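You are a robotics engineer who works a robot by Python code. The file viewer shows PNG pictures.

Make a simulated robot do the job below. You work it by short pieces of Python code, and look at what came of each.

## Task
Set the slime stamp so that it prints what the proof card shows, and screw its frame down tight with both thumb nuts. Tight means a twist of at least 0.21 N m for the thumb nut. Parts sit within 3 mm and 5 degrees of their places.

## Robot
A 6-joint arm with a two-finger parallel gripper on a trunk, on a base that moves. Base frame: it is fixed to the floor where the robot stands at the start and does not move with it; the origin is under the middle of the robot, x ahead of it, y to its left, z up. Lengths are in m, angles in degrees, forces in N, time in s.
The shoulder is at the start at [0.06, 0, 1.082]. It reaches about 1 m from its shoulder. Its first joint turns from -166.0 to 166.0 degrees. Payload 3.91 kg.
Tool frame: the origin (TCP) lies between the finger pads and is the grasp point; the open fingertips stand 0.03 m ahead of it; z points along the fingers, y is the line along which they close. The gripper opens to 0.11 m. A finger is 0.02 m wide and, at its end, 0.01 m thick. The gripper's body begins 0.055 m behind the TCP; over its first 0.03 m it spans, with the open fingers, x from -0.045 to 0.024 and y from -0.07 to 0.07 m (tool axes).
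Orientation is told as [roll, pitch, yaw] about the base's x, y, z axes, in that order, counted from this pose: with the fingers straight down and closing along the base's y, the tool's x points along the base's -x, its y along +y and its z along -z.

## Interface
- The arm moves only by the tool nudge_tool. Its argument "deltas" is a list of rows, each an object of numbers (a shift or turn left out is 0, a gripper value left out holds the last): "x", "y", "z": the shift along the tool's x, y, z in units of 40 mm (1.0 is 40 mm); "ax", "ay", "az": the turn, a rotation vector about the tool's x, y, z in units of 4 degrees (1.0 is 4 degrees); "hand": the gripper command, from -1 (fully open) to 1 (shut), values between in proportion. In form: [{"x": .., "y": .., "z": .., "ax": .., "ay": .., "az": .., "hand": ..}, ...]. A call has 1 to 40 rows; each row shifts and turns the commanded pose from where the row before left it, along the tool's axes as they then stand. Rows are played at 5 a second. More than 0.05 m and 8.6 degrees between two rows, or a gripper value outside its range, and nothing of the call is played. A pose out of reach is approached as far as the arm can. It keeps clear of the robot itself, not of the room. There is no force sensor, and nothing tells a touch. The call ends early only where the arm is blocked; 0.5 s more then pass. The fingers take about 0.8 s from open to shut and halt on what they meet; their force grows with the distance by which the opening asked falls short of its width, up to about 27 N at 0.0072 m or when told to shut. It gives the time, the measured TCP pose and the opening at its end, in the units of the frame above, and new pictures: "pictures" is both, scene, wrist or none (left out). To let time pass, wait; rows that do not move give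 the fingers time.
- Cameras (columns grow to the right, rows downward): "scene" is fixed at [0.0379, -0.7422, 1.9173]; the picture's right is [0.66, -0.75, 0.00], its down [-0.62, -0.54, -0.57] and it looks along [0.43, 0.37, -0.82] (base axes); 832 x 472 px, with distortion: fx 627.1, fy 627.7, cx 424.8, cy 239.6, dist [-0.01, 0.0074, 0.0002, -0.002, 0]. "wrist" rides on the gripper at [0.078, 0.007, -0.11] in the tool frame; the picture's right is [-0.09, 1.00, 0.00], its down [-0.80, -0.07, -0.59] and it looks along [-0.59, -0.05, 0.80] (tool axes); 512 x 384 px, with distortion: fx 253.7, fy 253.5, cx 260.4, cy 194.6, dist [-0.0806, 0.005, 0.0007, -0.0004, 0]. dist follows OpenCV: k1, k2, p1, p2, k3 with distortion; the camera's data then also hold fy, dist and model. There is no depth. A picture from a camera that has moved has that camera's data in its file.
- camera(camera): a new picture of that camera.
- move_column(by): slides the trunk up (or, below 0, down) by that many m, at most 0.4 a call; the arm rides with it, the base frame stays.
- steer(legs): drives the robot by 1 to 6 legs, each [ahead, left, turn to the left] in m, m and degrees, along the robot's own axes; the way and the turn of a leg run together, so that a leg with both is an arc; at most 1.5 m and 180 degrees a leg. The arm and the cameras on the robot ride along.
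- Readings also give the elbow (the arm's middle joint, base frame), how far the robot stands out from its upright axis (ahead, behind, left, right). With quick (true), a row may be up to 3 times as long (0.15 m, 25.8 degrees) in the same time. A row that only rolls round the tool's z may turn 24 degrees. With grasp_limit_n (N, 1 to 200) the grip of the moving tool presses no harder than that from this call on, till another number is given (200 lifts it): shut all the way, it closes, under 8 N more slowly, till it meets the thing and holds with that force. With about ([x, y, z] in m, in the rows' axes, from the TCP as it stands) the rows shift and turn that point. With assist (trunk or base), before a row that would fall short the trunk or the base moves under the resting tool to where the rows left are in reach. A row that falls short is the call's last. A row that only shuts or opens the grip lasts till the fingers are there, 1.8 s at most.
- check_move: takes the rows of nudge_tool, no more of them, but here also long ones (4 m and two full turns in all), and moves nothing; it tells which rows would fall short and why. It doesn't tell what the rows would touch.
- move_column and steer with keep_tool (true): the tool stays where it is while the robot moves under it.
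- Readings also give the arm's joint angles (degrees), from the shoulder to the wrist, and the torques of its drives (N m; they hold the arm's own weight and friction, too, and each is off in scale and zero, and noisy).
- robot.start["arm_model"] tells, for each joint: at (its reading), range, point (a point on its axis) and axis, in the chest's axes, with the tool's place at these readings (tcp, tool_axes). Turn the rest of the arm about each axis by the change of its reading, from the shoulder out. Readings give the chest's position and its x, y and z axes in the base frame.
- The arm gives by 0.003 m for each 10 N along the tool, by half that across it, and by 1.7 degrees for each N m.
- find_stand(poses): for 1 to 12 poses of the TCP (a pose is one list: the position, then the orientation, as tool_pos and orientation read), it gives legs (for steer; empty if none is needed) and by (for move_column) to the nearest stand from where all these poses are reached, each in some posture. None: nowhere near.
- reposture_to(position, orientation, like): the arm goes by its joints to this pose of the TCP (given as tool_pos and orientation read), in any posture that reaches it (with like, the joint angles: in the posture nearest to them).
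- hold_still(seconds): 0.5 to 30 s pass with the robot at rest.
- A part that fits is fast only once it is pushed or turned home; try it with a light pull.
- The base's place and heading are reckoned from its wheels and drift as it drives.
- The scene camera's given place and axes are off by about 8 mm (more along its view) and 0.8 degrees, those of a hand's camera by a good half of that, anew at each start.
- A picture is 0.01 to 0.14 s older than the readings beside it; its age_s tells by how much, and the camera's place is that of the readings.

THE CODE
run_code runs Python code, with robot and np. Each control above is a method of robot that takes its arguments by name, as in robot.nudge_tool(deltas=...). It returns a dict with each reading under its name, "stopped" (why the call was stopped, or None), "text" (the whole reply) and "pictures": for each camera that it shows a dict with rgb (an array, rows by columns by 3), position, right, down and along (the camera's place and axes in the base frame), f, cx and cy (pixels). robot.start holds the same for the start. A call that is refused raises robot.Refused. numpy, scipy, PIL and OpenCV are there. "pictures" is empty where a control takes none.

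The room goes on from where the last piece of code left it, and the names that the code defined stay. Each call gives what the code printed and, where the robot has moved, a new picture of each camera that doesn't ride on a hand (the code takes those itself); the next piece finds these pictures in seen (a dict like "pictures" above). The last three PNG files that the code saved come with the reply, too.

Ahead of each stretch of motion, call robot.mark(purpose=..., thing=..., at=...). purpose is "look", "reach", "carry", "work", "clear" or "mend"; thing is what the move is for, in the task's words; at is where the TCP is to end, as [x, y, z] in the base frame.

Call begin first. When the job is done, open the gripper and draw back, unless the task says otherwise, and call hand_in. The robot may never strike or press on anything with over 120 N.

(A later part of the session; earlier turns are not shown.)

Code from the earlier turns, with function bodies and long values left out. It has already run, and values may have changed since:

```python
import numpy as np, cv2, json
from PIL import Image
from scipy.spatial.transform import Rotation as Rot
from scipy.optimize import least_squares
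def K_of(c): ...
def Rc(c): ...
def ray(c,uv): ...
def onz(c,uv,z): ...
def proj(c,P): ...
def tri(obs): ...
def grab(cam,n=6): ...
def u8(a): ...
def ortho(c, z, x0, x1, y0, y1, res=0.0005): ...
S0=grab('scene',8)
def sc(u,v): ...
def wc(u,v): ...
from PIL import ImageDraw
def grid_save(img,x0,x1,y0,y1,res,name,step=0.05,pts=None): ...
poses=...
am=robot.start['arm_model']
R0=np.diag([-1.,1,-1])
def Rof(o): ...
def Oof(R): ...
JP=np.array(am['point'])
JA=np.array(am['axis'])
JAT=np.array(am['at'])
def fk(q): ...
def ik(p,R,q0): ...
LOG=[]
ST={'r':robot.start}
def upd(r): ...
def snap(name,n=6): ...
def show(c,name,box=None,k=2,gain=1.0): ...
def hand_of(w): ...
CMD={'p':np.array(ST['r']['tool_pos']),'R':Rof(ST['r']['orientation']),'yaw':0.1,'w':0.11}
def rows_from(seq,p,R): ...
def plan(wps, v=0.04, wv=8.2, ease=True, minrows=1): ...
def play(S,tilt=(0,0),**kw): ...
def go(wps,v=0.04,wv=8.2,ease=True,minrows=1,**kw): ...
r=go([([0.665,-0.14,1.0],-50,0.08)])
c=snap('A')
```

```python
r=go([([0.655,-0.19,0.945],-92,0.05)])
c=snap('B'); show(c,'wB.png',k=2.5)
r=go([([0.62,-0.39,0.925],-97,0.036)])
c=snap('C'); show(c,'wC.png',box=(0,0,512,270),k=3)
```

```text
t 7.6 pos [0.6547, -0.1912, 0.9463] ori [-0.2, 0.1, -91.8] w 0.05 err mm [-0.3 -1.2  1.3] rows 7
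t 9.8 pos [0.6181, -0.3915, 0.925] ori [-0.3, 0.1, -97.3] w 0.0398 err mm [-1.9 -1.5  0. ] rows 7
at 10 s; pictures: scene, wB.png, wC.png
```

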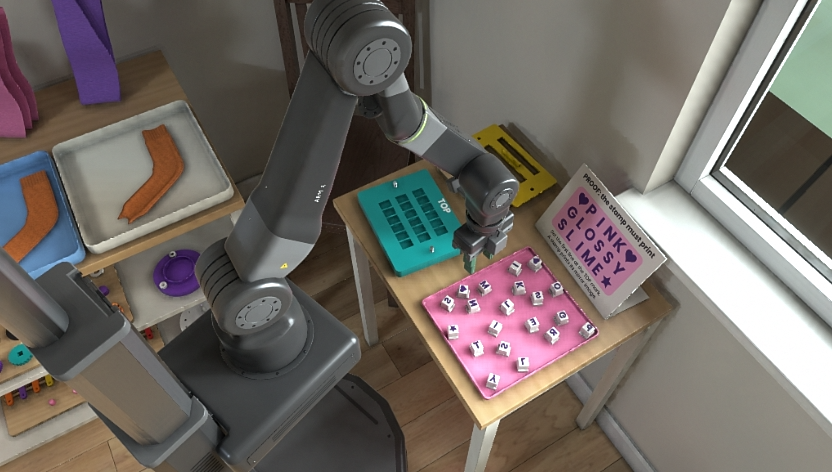

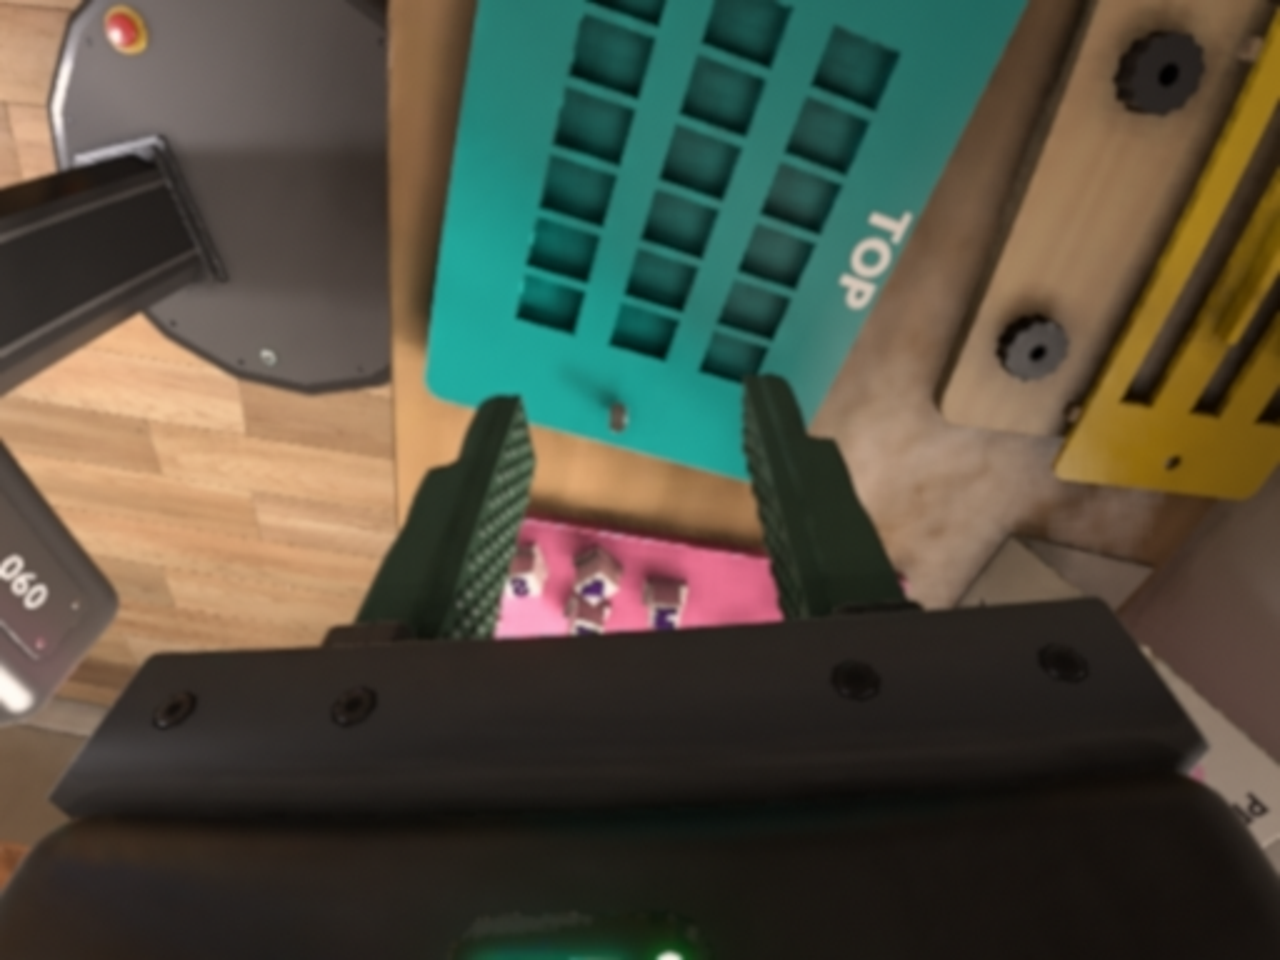

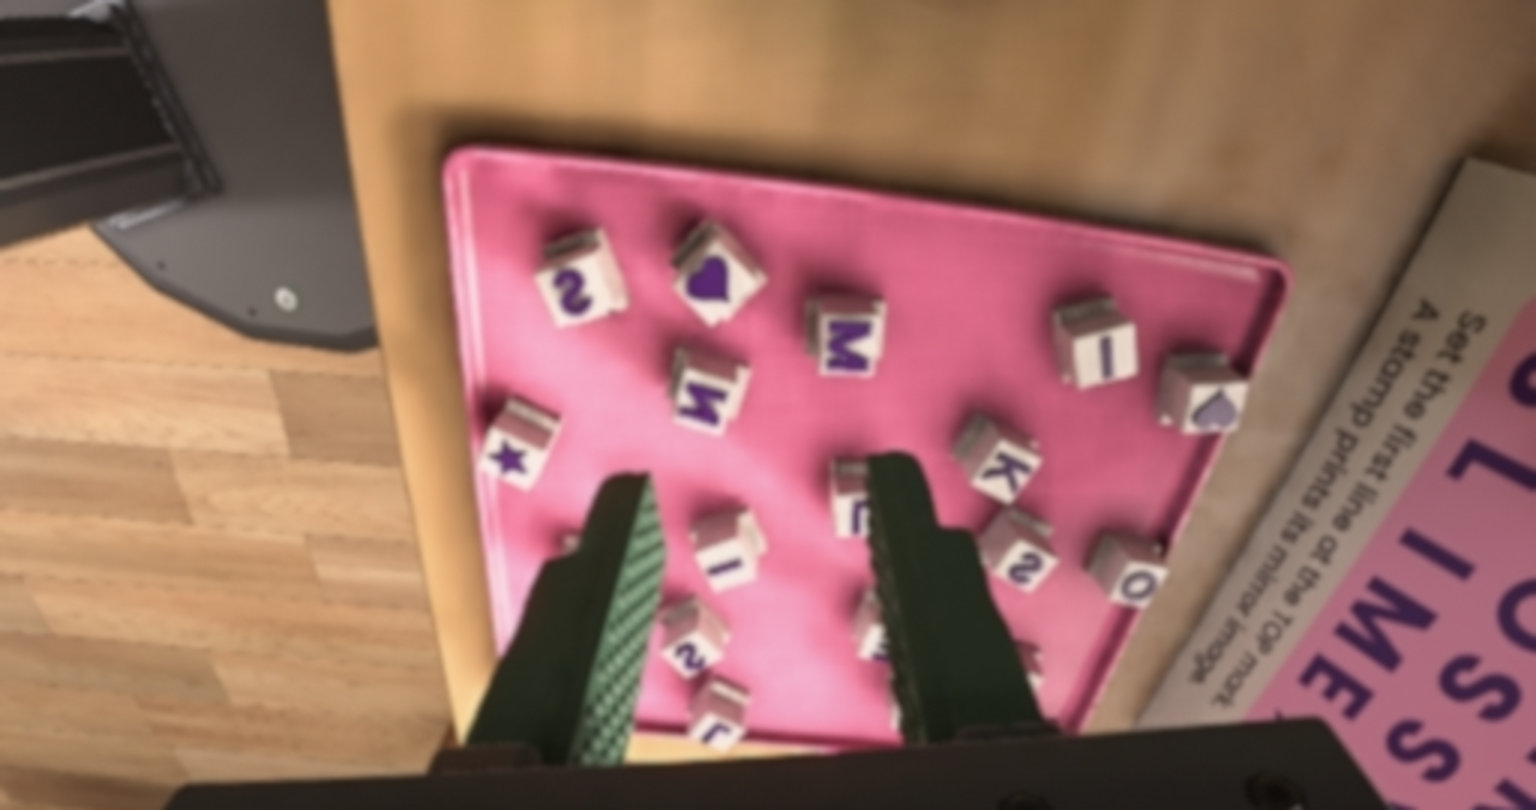

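```python
V={c['name']:c for c in LOG}
def corr(c,d):
    # d: shift (camera axes, m) and rotation vector (camera axes, rad)
    R=Rc(c); o=dict(c); o['position']=np.array(c['position'])+R.T@d[:3]
    Rn=(R.T@Rot.from_rotvec(d[3:]).as_matrix()).T
    o['right'],o['down'],o['along']=Rn; return o
def stamp_pts(sp,uv,dz=0):
    x,y,z,th=sp[:4]; up=np.array([np.cos(th),np.sin(th),0]); rt=np.array([np.sin(th),-np.cos(th),0])
    uv=np.array(uv,float).reshape(-1,2)
    return np.array([x,y,z+dz])+uv[:,:1]*rt+uv[:,1:]*up
def k25(u,v): return np.array([(u+.5)/2.5-.5,(v+.5)/2.5-.5])
man=[('drive',(1,-1),k25(384,81)),('drive',(-1,-1),k25(626,162)),('drive',(1,1),k25(360,268)),('drive',(-1,1),k25(574,335)),
('A',(1,-1),k25(456,268)),('A',(-1,-1),k25(703,107)),('A',(1,1),k25(578,429)),('A',(-1,1),k25(803,309)),
('B',(1,-1),k25(517,318)),('B',(-1,1),k25(900,52))]
def f(x):
    sp=x[:4];hw,hh=x[4:6];d=x[6:12];res=[]
    for n,(a,b),uv in man: res+=list(proj(corr(V[n],d),stamp_pts(sp,[(a*hw,b*hh)]))[0]-uv)
    return np.r_[res,d[:3]/0.004*0.5,d[3:]/0.008*0.5]
r_=least_squares(f,np.r_[0.66,-0.16,0.79,np.radians(-24),0.07,0.05,np.zeros(6)],x_scale=0.01)
print(r_.x.round(4),np.degrees(r_.x[3]),r_.fun.round(1))
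x0=r_.x
for n in ['drive','A','B']:
    b=(0.53,0.79,-0.32,-0.02)
    grid_save(ortho(corr(V[n],x0[6:]),x0[2],*b,res=0.0003),*b,0.0003,'o_%s.png'%n,step=0.02)
```

```text
[ 6.759e-01 -1.659e-01  7.982e-01 -4.226e-01  6.900e-02  5.400e-02
  2.400e-03  7.000e-04  6.000e-04  5.300e-03  6.300e-03  3.300e-03] -24.21430693446477 [-0.6 -0.4 -0.   1.1  0.4 -0.3  0.2 -0.6 -0.1  0.2 -0.1 -0.6  0.7  0.2
  0.1  0.5  0.1 -0.2 -0.2  0.2  0.3  0.1  0.1  0.3  0.4  0.2]
at 10 s; pictures: o_drive.png, o_A.png, o_B.png
```

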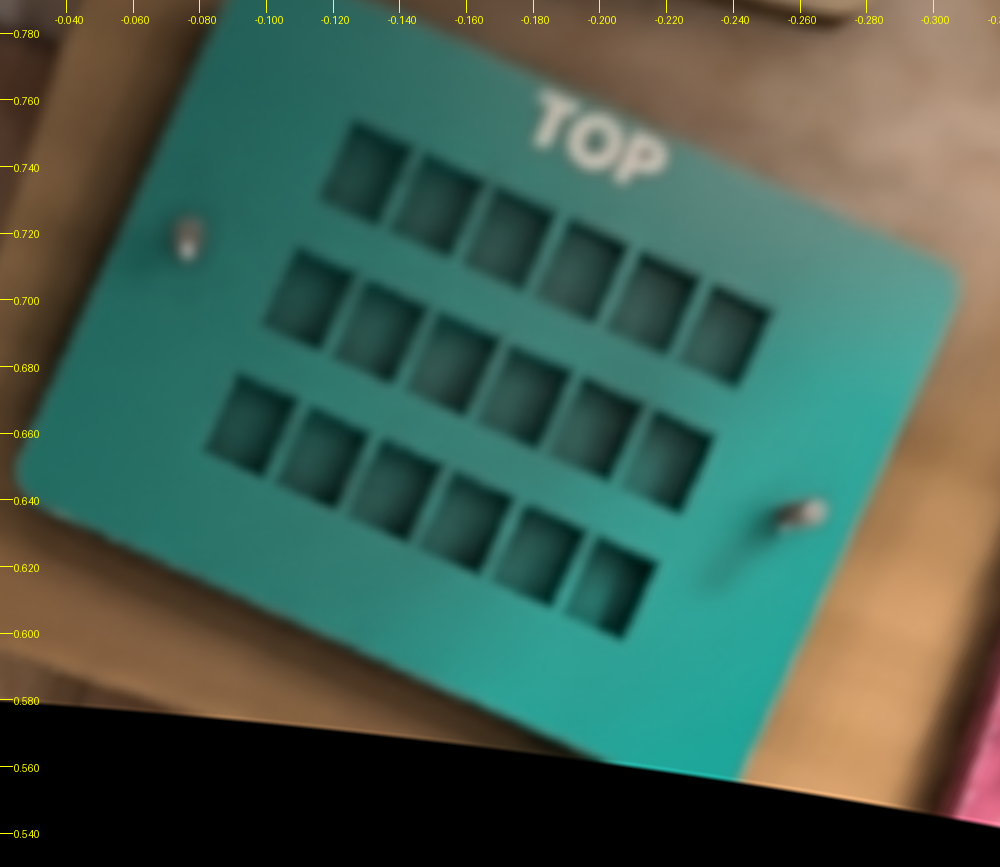

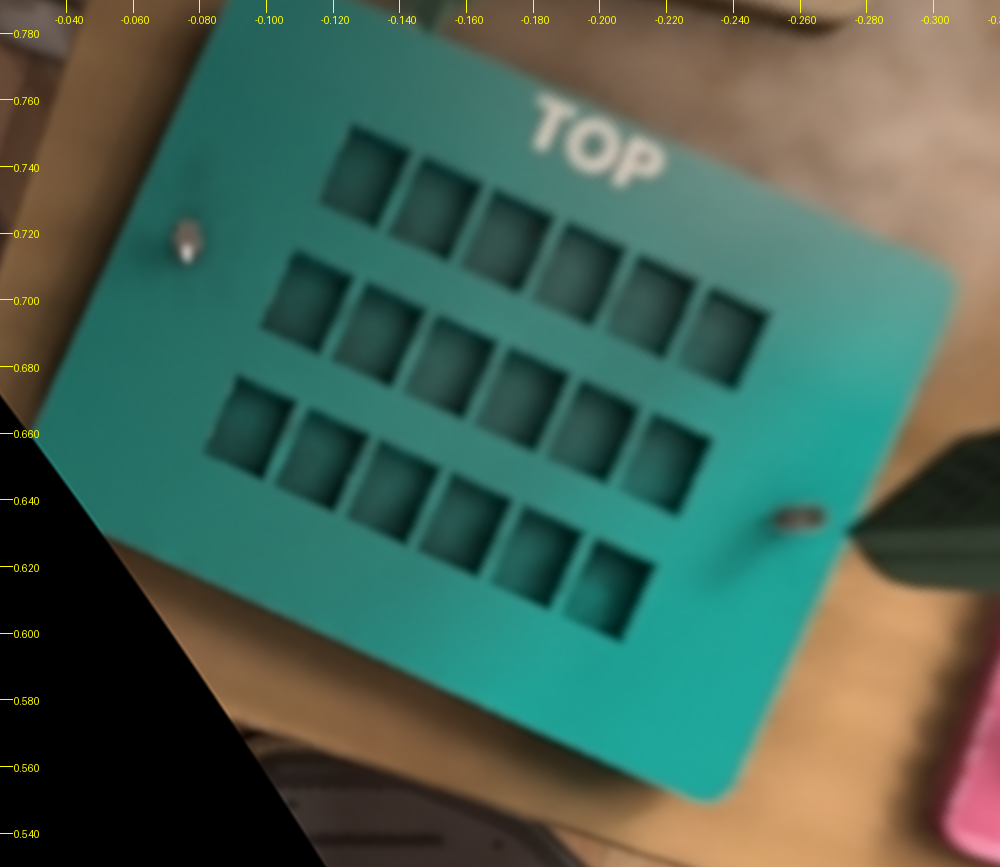

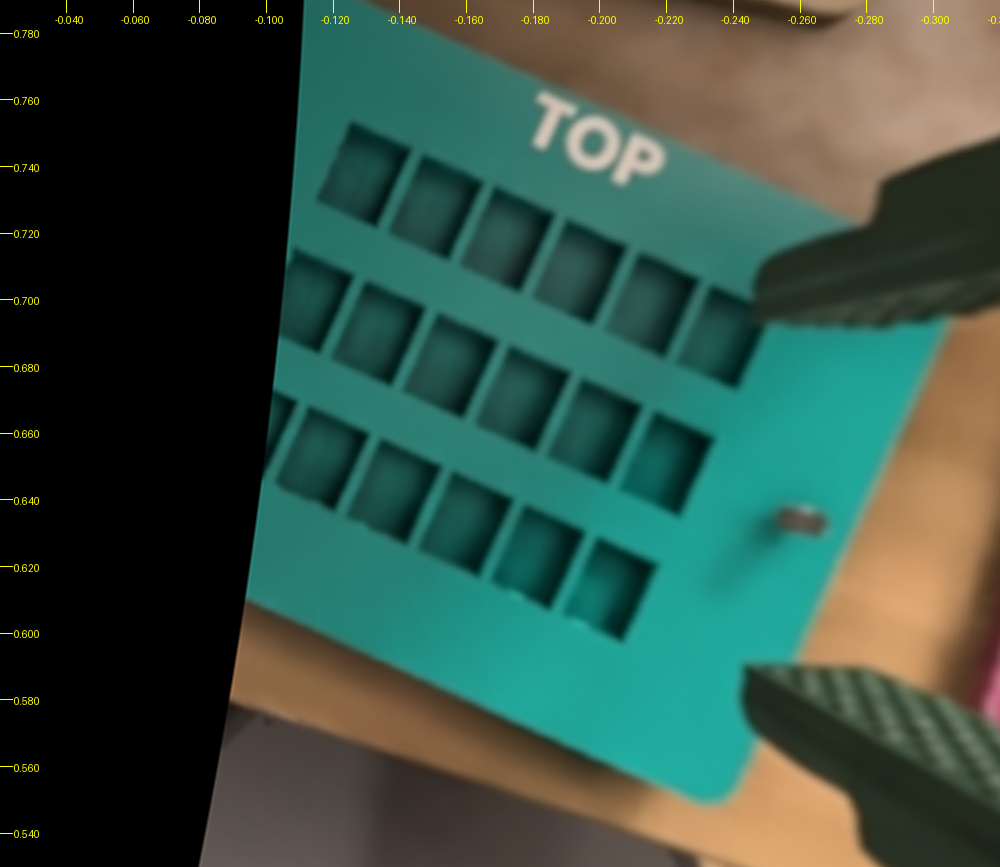

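```python
from scipy.ndimage import map_coordinates, gaussian_filter1d, gaussian_filter
def samp(img,uv): return map_coordinates(img,[uv[...,1],uv[...,0]],order=3,mode='nearest',prefilter=True)
def finger_mask(c):
    # true where the picture shows the world (not gripper)
    H,W=384,512; m=np.ones((H,W),np.uint8)
    cv2.fillPoly(m,[np.array([[0,300],[55,256],[445,234],[512,290],[512,384],[0,384]])],0)
    Rt=Rof(c['to']); cc=corr(c,DW)
    for sgn in(-1,1):
        pts=[]
        for z,t in[(0.033,0.012),(0.012,0.013),(0.012,0.019),(-0.06,0.028)]:
            for x in(-0.013,0.013):
                for y in(c['w']/2-0.003,c['w']/2+t): pts.append(c['tp']+Rt@np.array([x,sgn*y,z]))
        cv2.fillConvexPoly(m,cv2.convexHull(proj(cc,pts).astype(np.int32)),0)
    m[:3]=0;m[:,:3]=0;m[:,-3:]=0
    return m
DW=x0[6:].copy()
def pocket_edges(c,cc,sp,g,mask,skip=(),rng=0.0016):
    a,b,pw,ph=g; img=c['rgb'][...,1].astype(float); out=[]
    from scipy.ndimage import spline_filter
    co=spline_filter(img,3)
    ts=np.linspace(-rng,rng,33)
    for i in range(3):
        for j in range(6):
            if (i,j) in skip: continue
            cu,cv_=(j-2.5)*a,(1-i)*b
            for (nu,nv) in[(1,0),(-1,0),(0,1),(0,-1)]:
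                L=(ph if nu else pw)*0.3; ss=np.linspace(-L,L,9)
                U=cu+nu*(pw/2+ts[:,None])+abs(nv)*ss[None]; Vv=cv_+nv*(ph/2+ts[:,None])+abs(nu)*ss[None]
                uv=proj(cc,stamp_pts(sp,np.c_[U.ravel(),Vv.ravel()]))
                iu=np.round(uv).astype(int)
                if iu.min()<0 or iu[:,0].max()>=img.shape[1] or iu[:,1].max()>=img.shape[0] or not mask[iu[:,1],iu[:,0]].all(): continue
                pr=map_coordinates(co,[uv[:,1],uv[:,0]],order=3,prefilter=False).reshape(U.shape).mean(1)
                gr=np.gradient(pr); k=np.argmax(gr)
                if k<2 or k>len(ts)-3 or pr[-1]-pr[0]<6: continue
                t=ts[k]+(ts[1]-ts[0])*0.5*(gr[k-1]-gr[k+1])/(gr[k-1]-2*gr[k]+gr[k+1])
                px=proj(cc,stamp_pts(sp,[(cu+nu*(pw/2+t),cv_+nv*(ph/2+t))]))[0]
                out.append((i,j,nu,nv,px[0],px[1]))
    return np.array(out)
def edge_res(cc,sp,g,E):
    a,b,pw,ph=g[:4]
    P=onz(cc,E[:,4:6],sp[2])-np.array(sp[:3]); th=sp[3]
    u=P@np.array([np.sin(th),-np.cos(th),0]); v=P@np.array([np.cos(th),np.sin(th),0])
    return E[:,2]*(u-(E[:,1]-2.5)*a)+E[:,3]*(v-(1-E[:,0])*b)-np.where(E[:,2]!=0,pw/2,ph/2)
SP=x0[:4].copy(); G=np.array([0.0236,0.0413,0.020,0.0255])
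names=['drive','A','B']
for it in range(3):
    ED={n:pocket_edges(V[n],corr(V[n],DW),SP,G,finger_mask(V[n])) for n in names}
    def f(x):
        return np.concatenate([edge_res(corr(V[n],x[8:14]),x[:4],x[4:8],ED[n])/0.0006 for n in names]+[x[8:11]/0.004,x[11:14]/0.008])
    r_=least_squares(f,np.r_[SP,G,DW],x_scale=0.01,loss='soft_l1'); SP,G,DW=r_.x[:4],r_.x[4:8],r_.x[8:]
    print(SP.round(4),np.degrees(SP[3]).round(2),(G*1000).round(2),(DW*1000).round(1),[ (len(ED[n]),(edge_res(corr(V[n],DW),SP,G,ED[n]).std()*1000).round(2)) for n in names])
print(np.sqrt(np.diag(np.linalg.inv(r_.jac.T@r_.jac)))*1000)
b=(0.46,0.78,-0.62,-0.32)
grid_save(ortho(corr(V['C'],DW),0.805,*b,res=0.00025),*b,0.00025,'oC.png',step=0.02)
show(V['C'],'wC.png',box=(150,60,310,170),k=9)
```

```text
[ 0.6762 -0.1671  0.7934 -0.4347] -24.91 [24.   42.   19.83 25.95] [ 3.4  0.6  1.1  5.2  1.2 10.1] [(72, np.float64(0.11)), (72, np.float64(0.14)), (63, np.float64(0.21))]
[ 0.6762 -0.1671  0.7934 -0.4348] -24.91 [23.99 42.   19.84 25.94] [ 3.4  0.7  1.2  5.2  1.1 10.2] [(72, np.float64(0.11)), (72, np.float64(0.14)), (63, np.float64(0.2))]
[ 0.6762 -0.1671  0.7934 -0.4348] -24.91 [23.99 42.   19.84 25.94] [ 3.4  0.7  1.2  5.2  1.1 10.2] [(72, np.float64(0.11)), (72, np.float64(0.14)), (63, np.float64(0.2))]
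[0.83471715 0.81547241 4.46662811 6.67850162 0.17106121 0.2971775
 0.18583106 0.21486482 1.74585661 2.79600359 3.49945974 4.18952113
 6.09861374 5.07152223]
at 10 s; pictures: oC.png, wC.png
```

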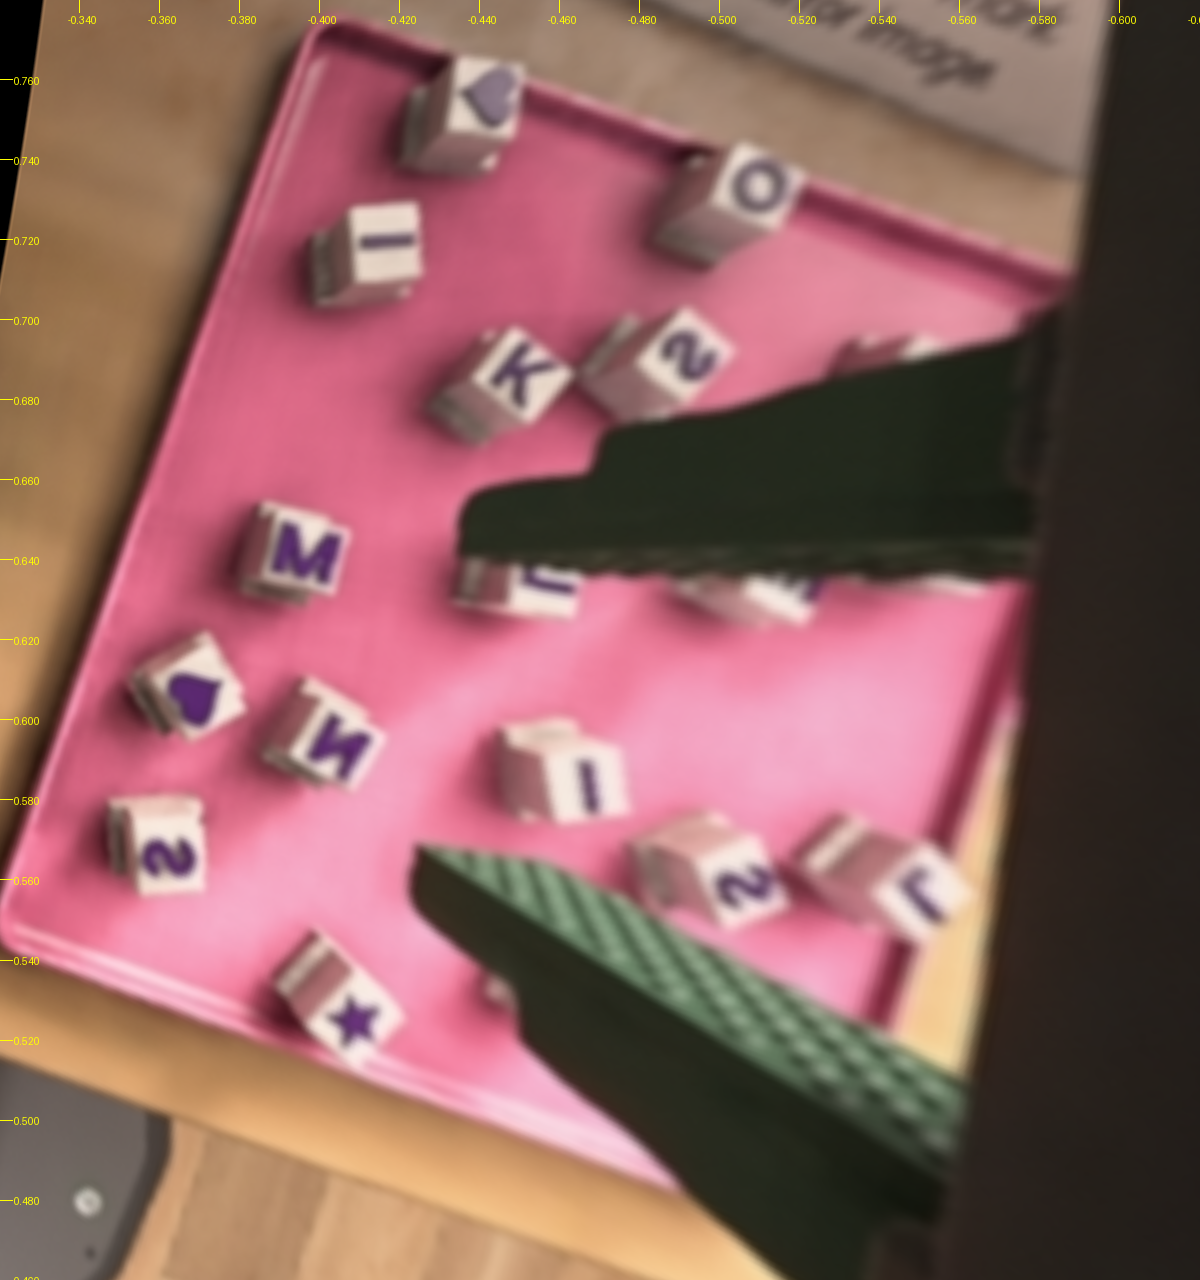

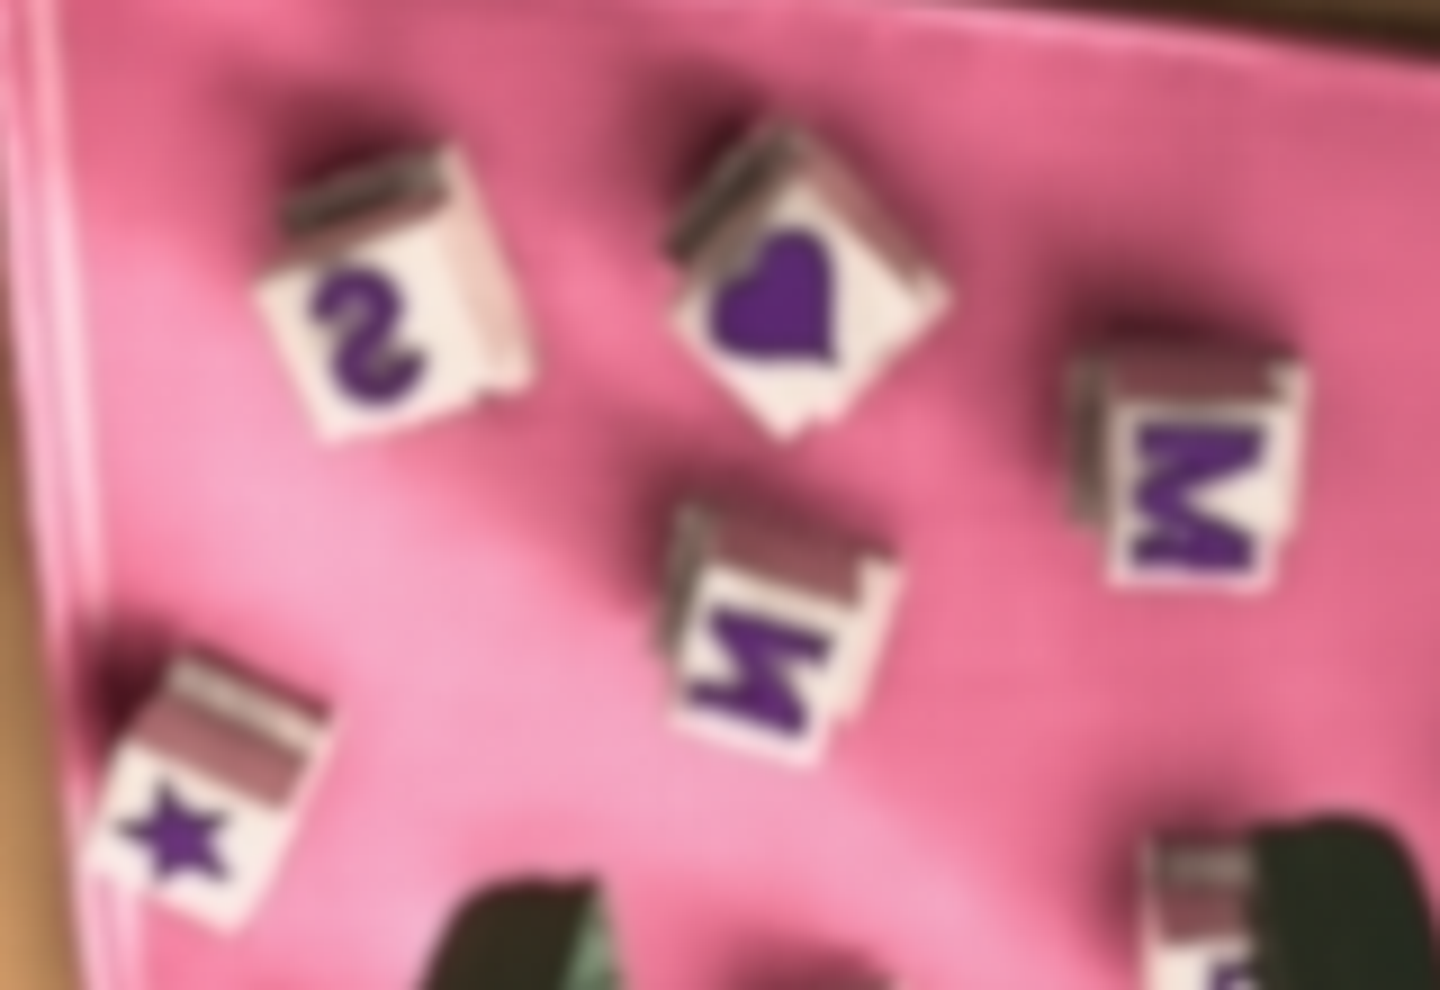

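```python
ims=[]
for n,(uL,vL,uR,vR) in {'drive':(159,163,349,147),'A':(183,160,324,149),'B':(207,158,300,150),'C':(216,157,289,151)}.items():
    row=[]
    for (u,v) in[(uL,vL),(uR,vR)]:
        a=V[n]['rgb'][v-10:v+40,u-25:u+25]
        row.append(cv2.resize(u8(255*(a/255)**0.6),None,fx=7,fy=7,interpolation=cv2.INTER_CUBIC))
    ims.append(np.vstack(row))
Image.fromarray(np.hstack(ims)).save('f.png')
a=V['C']['rgb']; ch=(a[...,0]-a[...,1])/(a.sum(2)+1)
Image.fromarray(cv2.resize(u8(ch[50:260,140:430]*900),None,fx=5,fy=5,interpolation=cv2.INTER_CUBIC)).save('ch.png')
def glyph_c(c,uv,r=7):
    u,v=int(round(uv[0])),int(round(uv[1])); a=c['rgb'][v-r:v+r+1,u-r:u+r+1]
    w=np.clip((a[...,2]-a[...,0])/(a.sum(2)+30)+0.0,0,None)
    yy,xx=np.mgrid[-r:r+1,-r:r+1]; return np.array([u+(w*xx).sum()/w.sum(),v+(w*yy).sum()/w.sum()])
GL={'M':(0.641,-0.397),'H2':(0.605,-0.369),'N':(0.593,-0.404),'S1':(0.565,-0.362),'star':(0.525,-0.408),'K':(0.686,-0.45)}
for k,(x,y) in GL.items():
    cC=corr(V['C'],DW); uvC=glyph_c(cC,proj(cC,[x,y,0.805])[0],9)
    for n in ['drive','A']:
        cd=corr(V[n],DW)
        try:
            u=proj(cd,onz(cC,[uvC],0.80))[0]
            if not finger_mask(V[n])[int(u[1]),int(u[0])]: continue
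            for _ in range(2): u=glyph_c(cd,u,6)
            P,e=tri([(cC,uvC),(cd,u)]); print(k,n,P.round(4),e)
        except Exception as ex: print(k,n,'--')
```

```text
M drive [ 0.6405 -0.3994  0.7951] [array([-1.2,  0.5]), array([0.5, 0.8])]
H2 drive [ 0.6037 -0.3711  0.7938] [array([-0.6,  0.3]), array([0.3, 0.4])]
N drive [ 0.5905 -0.4094  0.7928] [array([-0.5,  0.4]), array([0.4, 0.4])]
code11:15: RuntimeWarning: invalid value encountered in scalar divide
  yy,xx=np.mgrid[-r:r+1,-r:r+1]; return np.array([u+(w*xx).sum()/w.sum(),v+(w*yy).sum()/w.sum()])
S1 drive --
S1 A --
star A [ 0.5179 -0.4138  0.7934] [array([-0.6,  0.4]), array([ 0.6, -0. ])]
K drive --
at 10 s; pictures: f.png, ch.png
```

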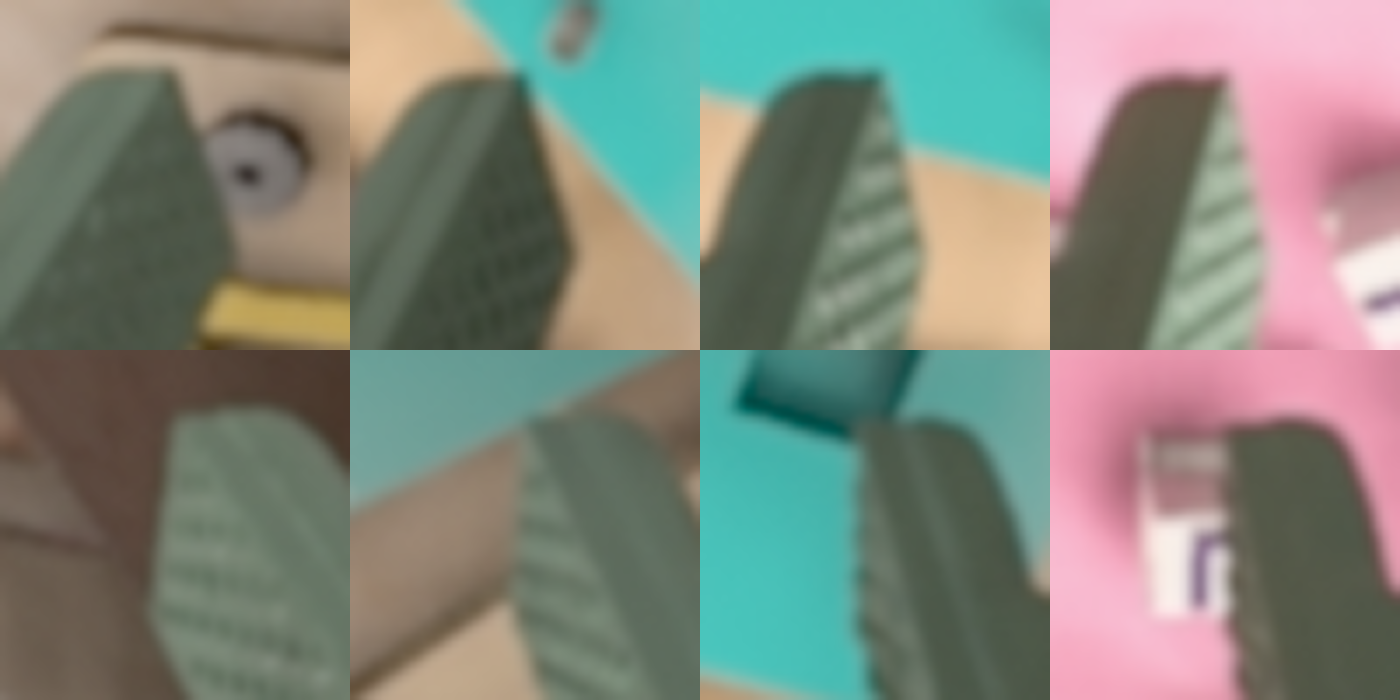

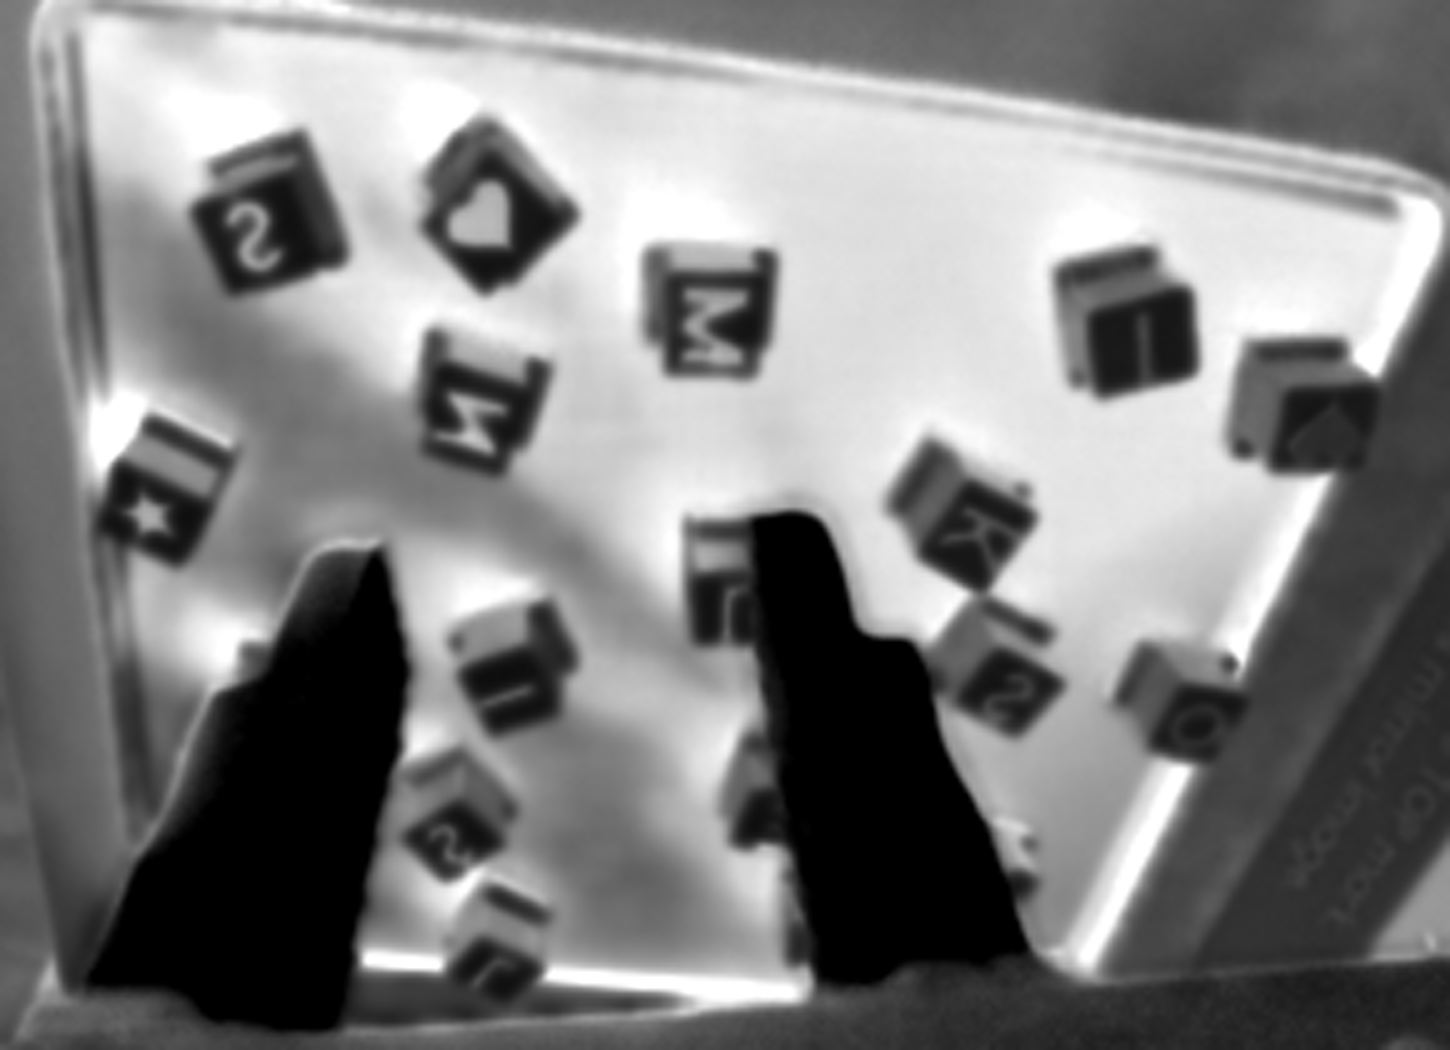

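```python
FC=[('drive',1,-1,(158.1,162.4)),('drive',1,1,(348.1,145.9)),('drive',-1,1,(344.7,174.0)),
('A',1,-1,(182.4,160.0)),('A',-1,-1,(189.9,185.6)),('A',1,1,(323.7,148.6)),('A',-1,1,(321.7,174.3)),
('B',1,-1,(207.6,157.9)),('B',-1,-1,(213.7,184.0)),('B',1,1,(297.1,149.9)),
('C',1,-1,(216.0,156.9)),('C',-1,-1,(221.6,183.0)),('C',1,1,(288.7,151.6))]
# nominal mount of the camera in the tool frame
for c in LOG:
    Rt=Rof(c['to']); print(c['name'],(Rt.T@(c['position']-c['tp'])*1000).round(2),(Rc(c)@Rt).round(4).ravel())
MP=np.mean([Rof(c['to']).T@(c['position']-c['tp']) for c in LOG],0)
MR=Rot.from_matrix([Rc(c)@Rof(c['to']) for c in LOG]).mean().as_matrix()
def toolcam(d):
    c=dict(LOG[0]); c['position']=MP; c['right'],c['down'],c['along']=MR; return corr(c,d)
def fres(d,xc,g,wC,zt=0.03):
    tc=toolcam(d); out=[]
    for n,sx,sy,uv in FC:
        w={'drive':0.11,'A':0.0807,'B':0.05,'C':wC}[n]
        out+=list(proj(tc,[sx*xc,sy*(w/2+g),zt])[0]-uv)
    return np.array(out)
r_=least_squares(lambda x:np.r_[fres(x[:6],*x[6:9])/0.5,x[:3]/0.004,x[3:6]/0.008],np.r_[DW,0.01,0,0.038],x_scale=0.01)
print((r_.x*1000).round(2),fres(r_.x[:6],*r_.x[6:]).round(1))
def f(x):
    return np.concatenate([edge_res(corr(V[n],x[8:14]),x[:4],x[4:8],ED[n])/0.0006 for n in names]+[x[8:11]/0.004,x[11:14]/0.008,fres(x[8:14],*x[14:17])/0.5])
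r_=least_squares(f,np.r_[SP,G,DW,0.01,0,0.038],x_scale=0.01,loss='soft_l1'); x=r_.x
print(x[:4].round(4),np.degrees(x[3]),(x[4:]*1000).round(2),fres(x[8:14],*x[14:17]).round(1))
print([(edge_res(corr(V[n],x[8:14]),x[:4],x[4:8],ED[n]).std()*1000).round(2) for n in names])
print((np.sqrt(np.diag(np.linalg.inv(r_.jac.T@r_.jac)))*1000).round(2))
```

```text
drive [  77.58    6.74 -110.48] [-8.700e-02  9.962e-01 -7.000e-04 -8.012e-01 -7.040e-02 -5.942e-01
 -5.920e-01 -5.110e-02  8.043e-01]
A [  77.22    6.76 -110.41] [-8.680e-02  9.962e-01 -6.000e-04 -8.010e-01 -7.010e-02 -5.946e-01
 -5.924e-01 -5.120e-02  8.040e-01]
B [  78.25    6.46 -111.69] [-8.590e-02  9.963e-01  7.000e-04 -8.013e-01 -6.870e-02 -5.944e-01
 -5.921e-01 -5.160e-02  8.042e-01]
C [  77.41    7.28 -108.7 ] [-8.800e-02  9.961e-01  6.000e-04 -8.018e-01 -7.050e-02 -5.934e-01
 -5.910e-01 -5.270e-02  8.049e-01]
[ 2.59 -4.07  5.11  1.25  9.26  6.65  9.31  1.53 39.76] [ 0.7 -0.1  0.2  0.5  0.3 -0.6 -0.1  0.1  0.   0.  -0.3 -0.4  0.   0.9
 -0.2 -0.1 -0.2 -0.3  0.1  0.4 -0.1  0.2 -0.2  0.1 -0.3 -0.6]
[ 0.6766 -0.1665  0.7874 -0.4292] -24.59219040856833 [24.02 42.06 19.86 25.97  3.22 -3.85  5.18  2.81  5.29  6.08  9.32  1.51
 39.82] [ 0.9 -0.1  0.3  0.4  0.4 -0.5 -0.   0.1  0.1  0.1 -0.3 -0.4  0.1  0.9
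 -0.1 -0.1 -0.1 -0.2 -0.   0.3 -0.1  0.2 -0.1  0.1 -0.3 -0.7]
[np.float64(0.12), np.float64(0.14), np.float64(0.22)]
[0.21 0.41 1.45 3.17 0.09 0.17 0.14 0.15 0.42 0.28 1.13 2.28 2.66 2.01
 0.15 0.29 0.51]
at 10 s; pictures: none, as the robot has not moved
```

```python
w=robot.camera(camera='wrist'); print({k:v for k,v in w.items() if k!='pictures'})
print({k:v for k,v in w['pictures']['wrist'].items() if k!='rgb'})
print(V['C']['position'],V['C']['right'],V['C']['down'])
print(ST['r']['text'])
for c in LOG:
    p,R=fk(c['q']); P=c['chest']+c['chax'].T@p; print(c['name'],((P-c['tp'])*1000).round(1),Oof(c['chax'].T@R).round(2),c['to'],c['chest'])
print(robot.check_move(deltas=[{'z':0.1}]))
import inspect; print([a for a in dir(robot) if not a.startswith('_')])
```

```text
{'stopped': None, 'text': 'taken', 'taken': ''}
{'position': array([ 0.6357, -0.3159,  1.0338]), 'right': array([ 0.9769, -0.2139, -0.006 ]), 'down': array([-0.1689, -0.7878,  0.5923]), 'along': array([-0.1314, -0.5777, -0.8057]), 'f': 253.7, 'cx': 260.4, 'cy': 194.6, 'fy': 253.5, 'dist': array([-0.0806,  0.005 ,  0.0007, -0.0004,  0.    ]), 'model': 'radial', 'age_s': 0.03}
[ 0.6357 -0.3159  1.0338] [ 0.9769 -0.2139 -0.006 ] [-0.1689 -0.7878  0.5923]
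time: 9.8
tool_pos: [0.6181, -0.3915, 0.925]
orientation: [-0.3, 0.1, -97.3]
width: 0.0398
joint angles: [17.8, 39.3, 0.0, 103.0, 0.2, 37.9, 79.4]
joint torques: [-0.26, -18.71, 0.26, -3.43, -0.77, -0.19, -0.02]
elbow: [0.4681, -0.275, 1.446]
joints allow a turn about the tool's z of: [90.0, -250.0]
trunk travel left (down, up): [-0.497, 0.043]
robot x, y, heading: [0.1836, -0.2031, -0.1]
stands out: [0.512, 0.28, 0.28, 0.28]
chest position: [0.1853, -0.2036, 1.081]
chest axes: [[1.0, 0.0016, -0.001], [-0.0016, 1.0, 0.0006], [0.001, -0.0006, 1.0]]
drive [-1.3 -0.1  1.3] [-0.04  0.1   0.09] [-0.1  0.1  0.1] [ 0.1838 -0.2023  1.0825]
A [-1.1 -1.7  2.4] [ -0.08   0.05 -50.  ] [ -0.1   0.  -50.1] [ 0.1838 -0.2026  1.0825]
B [-2.  -0.4  1.2] [ -0.14   0.12 -91.66] [ -0.2   0.1 -91.8] [ 0.1839 -0.2027  1.0825]
C [ 0.4  0.2 -0.3] [ -0.19   0.22 -97.27] [ -0.3   0.1 -97.3] [ 0.1853 -0.2036  1.081 ]
{'stopped': None, 'text': 'every row is in reach', 'every row is in reach': '', 'pictures': {}}
['Refused', 'start']
at 10 s; pictures: scene
```

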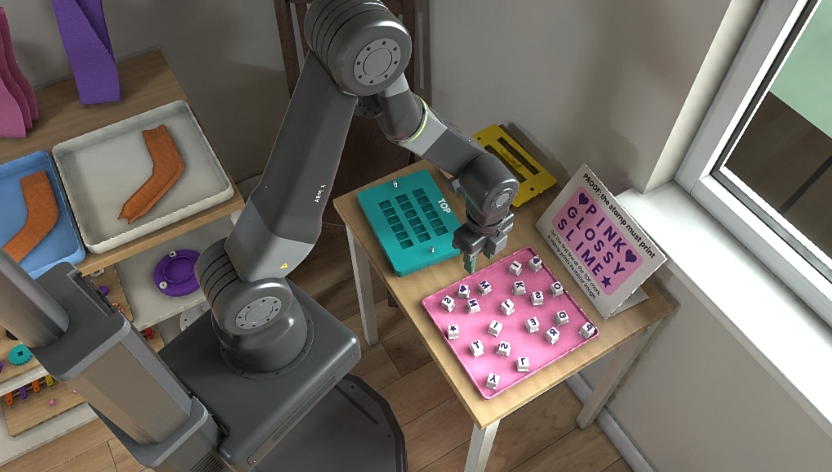

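```python
SP,G,DW=x[:4].copy(),x[4:8].copy(),x[8:14].copy()
from scipy.special import ndtr
def soft_quad(X,Y,q,s):
    a=0.5*np.sum(q[:,0]*np.roll(q[:,1],-1)-q[:,1]*np.roll(q[:,0],-1)); sg=1 if a>0 else -1
    d=[]
    for i in range(4):
        e=q[(i+1)%4]-q[i]; n=np.array([-e[1],e[0]])/(np.hypot(*e)+1e-9)*sg
        d.append(ndtr(((X-q[i,0])*n[0]+(Y-q[i,1])*n[1])/s))
    return np.clip(d[0]+d[2]-1,0,1)*np.clip(d[1]+d[3]-1,0,1)
def tile_frame(t):
    th=t[3]; return np.array(t[:3]),np.array([[np.sin(th),np.cos(th),0],[-np.cos(th),np.sin(th),0],[0,0,1]])   # origin: middle of top face; axes right, up, z
def tile_faces(D):
    bw,bd,H,fl,hf=D[:5]; a,b,f=bw/2,bd/2,fl/2; z1=-H+hf; z0=-H; F=[]
    F.append(('top',[(-a,-b,0),(a,-b,0),(a,b,0),(-a,b,0)],(0,0,1)))
    for s in(1,-1):
        F.append(('bu',[(s*a,-b,0),(s*a,b,0),(s*a,b,z1),(s*a,-b,z1)],(s,0,0)))
        F.append(('bv',[(-a,s*b,0),(a,s*b,0),(a,s*b,z1),(-a,s*b,z1)],(0,s,0)))
        F.append(('fu',[(s*a,-f,z1),(s*a,f,z1),(s*a,f,z0),(s*a,-f,z0)],(s,0,0)))
        F.append(('fv',[(-a,s*f,z1),(a,s*f,z1),(a,s*f,z0),(-a,s*f,z0)],(0,s,0)))
        F.append(('ledge',[(-a,s*b,z1),(a,s*b,z1),(a,s*f,z1),(-a,s*f,z1)],(0,0,1)))
    return [(n,np.array(q,float),np.array(nn,float)) for n,q,nn in F]
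def tile_design(cc,o,R,D,X,Y,s,shadow=True):
    cam=R.T@(np.array(cc['position'])-o); cols=[]; body=0; led=[]
    for n,q,nn in tile_faces(D):
        if (cam-q[0])@nn<=0: continue
        m=soft_quad(X,Y,proj(cc,o+q@R.T),s)
        if n in('top','bu','bv'): body=body+m
        if n=='ledge': led.append((m,np.sign(q[0,1])))
        else: cols.append(m)
    for m,sg in led: cols.append(m if cam[1]*sg>D[1]/2 else m*(1-np.clip(body,0,1)))
    sil=np.clip(sum(cols),0,1); bg=1-sil
    xn=(X-X.mean())/(X.std()*2); yn=(Y-Y.mean())/(Y.std()*2)
    ex=[m*xn for m in cols[1:]]+[m*yn for m in cols[1:]]
    cols+=ex+[bg*xn**i*yn**j for i in range(4) for j in range(4-i)]
    if shadow:
        a,f,H=D[0]/2,D[3]/2,D[2]
        for (sx,sy) in[(1,0),(-1,0),(0,1),(0,-1)]:
            q=np.array([(-a,-f,-H),(a,-f,-H),(a,f,-H),(-a,f,-H)])+np.array([sx,sy,0])*0.003
            qq=proj(cc,o+q@R.T); sc_=np.linalg.norm(qq[2]-qq[0])/30
            cols+= [bg*soft_quad(X,Y,qq,sc_*k) for k in(2.5,5)]
    # glyph: free blobs inside the top face
    gu=np.linspace(-0.0060,0.0060,7); gv=np.linspace(-0.0050,0.0050,6)
    gp=proj(cc,o+np.array([(u,v,0) for u in gu for v in gv])@R.T)
    sg2=s*s+(0.35*np.linalg.norm(gp[1]-gp[0]))**2
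    cols+=[np.exp(-((X-p[0])**2+(Y-p[1])**2)/(2*sg2)) for p in gp]
    return np.array(cols).T
def tile_hull(cc,o,R,D):
    return cv2.convexHull(np.round(proj(cc,o+np.vstack([q for n,q,nn in tile_faces(D)])@R.T)).astype(np.int32))
def tile_win(c,cc,o,R,D,mask=None,pad=4,others=()):
    m=np.zeros(c['rgb'].shape[:2],np.uint8); cv2.fillConvexPoly(m,tile_hull(cc,o,R,D),1)
    m=cv2.dilate(m,cv2.getStructuringElement(cv2.MORPH_ELLIPSE,(2*pad+1,2*pad+1)))
    if mask is not None: m&=mask
    for t in others:
        mm=np.zeros_like(m); cv2.fillConvexPoly(mm,tile_hull(cc,*tile_frame(t),D),1); m&=1-cv2.dilate(mm,np.ones((3,3),np.uint8))
    Y,X=np.nonzero(m); return X.astype(float),Y.astype(float),(c['rgb'][Y,X]/255.)**GAM*100
GAM=1.0
def tile_res(cc,o,R,D,win,s,shadow=True):
    X,Y,I=win; A=tile_design(cc,o,R,D,X,Y,s,shadow)
    co=np.linalg.solve(A.T@A+1e-3*np.eye(A.shape[1]),A.T@I); return (A@co-I).ravel()
def draw_tile(d,cc,o,R,D,box,k,col=(0,255,0)):
    cam=R.T@(np.array(cc['position'])-o)
    for n,q,nn in tile_faces(D):
        if (cam-q[0])@nn<=0: continue
        p=(proj(cc,o+q@R.T)-np.array(box[:2])+.5)*k
        d.line([tuple(a) for a in p]+[tuple(p[0])],fill=col)
# first guesses: top centre (z 0.805 view) and the direction of the letter's top
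cC=corr(V['C'],DW); cCo=corr(V['C'],np.array([3.4,0.7,1.2,5.2,1.1,10.2])/1000)
g0={'M':(0.641,-0.397,163),'H2':(0.605,-0.369,130),'N':(0.593,-0.404,-30),'S1':(0.565,-0.362,92),'I1':(0.7195,-0.4165,93),'K':(0.686,-0.451,48),'star':(0.525,-0.408,45),'I2':(0.583,-0.467,8)}
TD=np.array([0.018,0.016,0.026,0.024,0.007]); T={}
for k,(a,b,th) in g0.items():
    P=onz(cC,proj(cCo,[a,b,0.805]),0.788)[0]; T[k]=np.r_[P,np.radians(th)]
ks=list(T); mk=finger_mask(V['C'])
for it in range(2):
    wins={k:tile_win(V['C'],cC,*tile_frame(T[k]),TD,mk) for k in ks}
    def f(x):
        D=x[:5]/1000
        return np.concatenate([tile_res(cC,*tile_frame([x[6+3*i]/1000,x[7+3*i]/1000,0.788,x[8+3*i]/100]),D,wins[k],x[5]) for i,k in enumerate(ks)])
    xi=np.r_[TD*1000,1.1,np.concatenate([[T[k][0]*1000,T[k][1]*1000,T[k][3]*100] for k in ks])]
    r_=least_squares(lambda dx:f(xi+dx-1),np.ones(len(xi)),diff_step=0.02,max_nfev=12,loss='soft_l1',f_scale=3); xs=xi+r_.x-1
    TD=xs[:5]/1000
    for i,k in enumerate(ks): T[k]=np.array([xs[6+3*i]/1000,xs[7+3*i]/1000,0.788,xs[8+3*i]/100])
    print(xs[:6].round(2),r_.fun.std())
for k in ks: print(k,T[k][:2].round(4),np.degrees(T[k][3]).round(1))
box=(150,60,400,205);kk=6
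im=Image.fromarray(u8(V['C']['rgb'])).crop(box).resize(((box[2]-box[0])*kk,(box[3]-box[1])*kk),Image.BICUBIC); d=ImageDraw.Draw(im)
for k in ks: draw_tile(d,cC,*tile_frame(T[k]),TD,box,kk)
im.save('fit.png')
```

```text
[19.5  17.34 22.48 22.62  6.54  1.77] 2.255270829583151
[19.43 17.19 23.56 22.6   7.85  1.77] 2.3039781267255166
M [ 0.6425 -0.3992] 166.1
H2 [ 0.6051 -0.3715] 121.2
N [ 0.5922 -0.4081] -31.2
S1 [ 0.5632 -0.3638] 96.2
I1 [ 0.7242 -0.4202] 95.0
K [ 0.6884 -0.457 ] 52.7
star [ 0.5202 -0.413 ] 47.8
I2 [ 0.582  -0.4736] 9.7
at 10 s; pictures: fit.png
```

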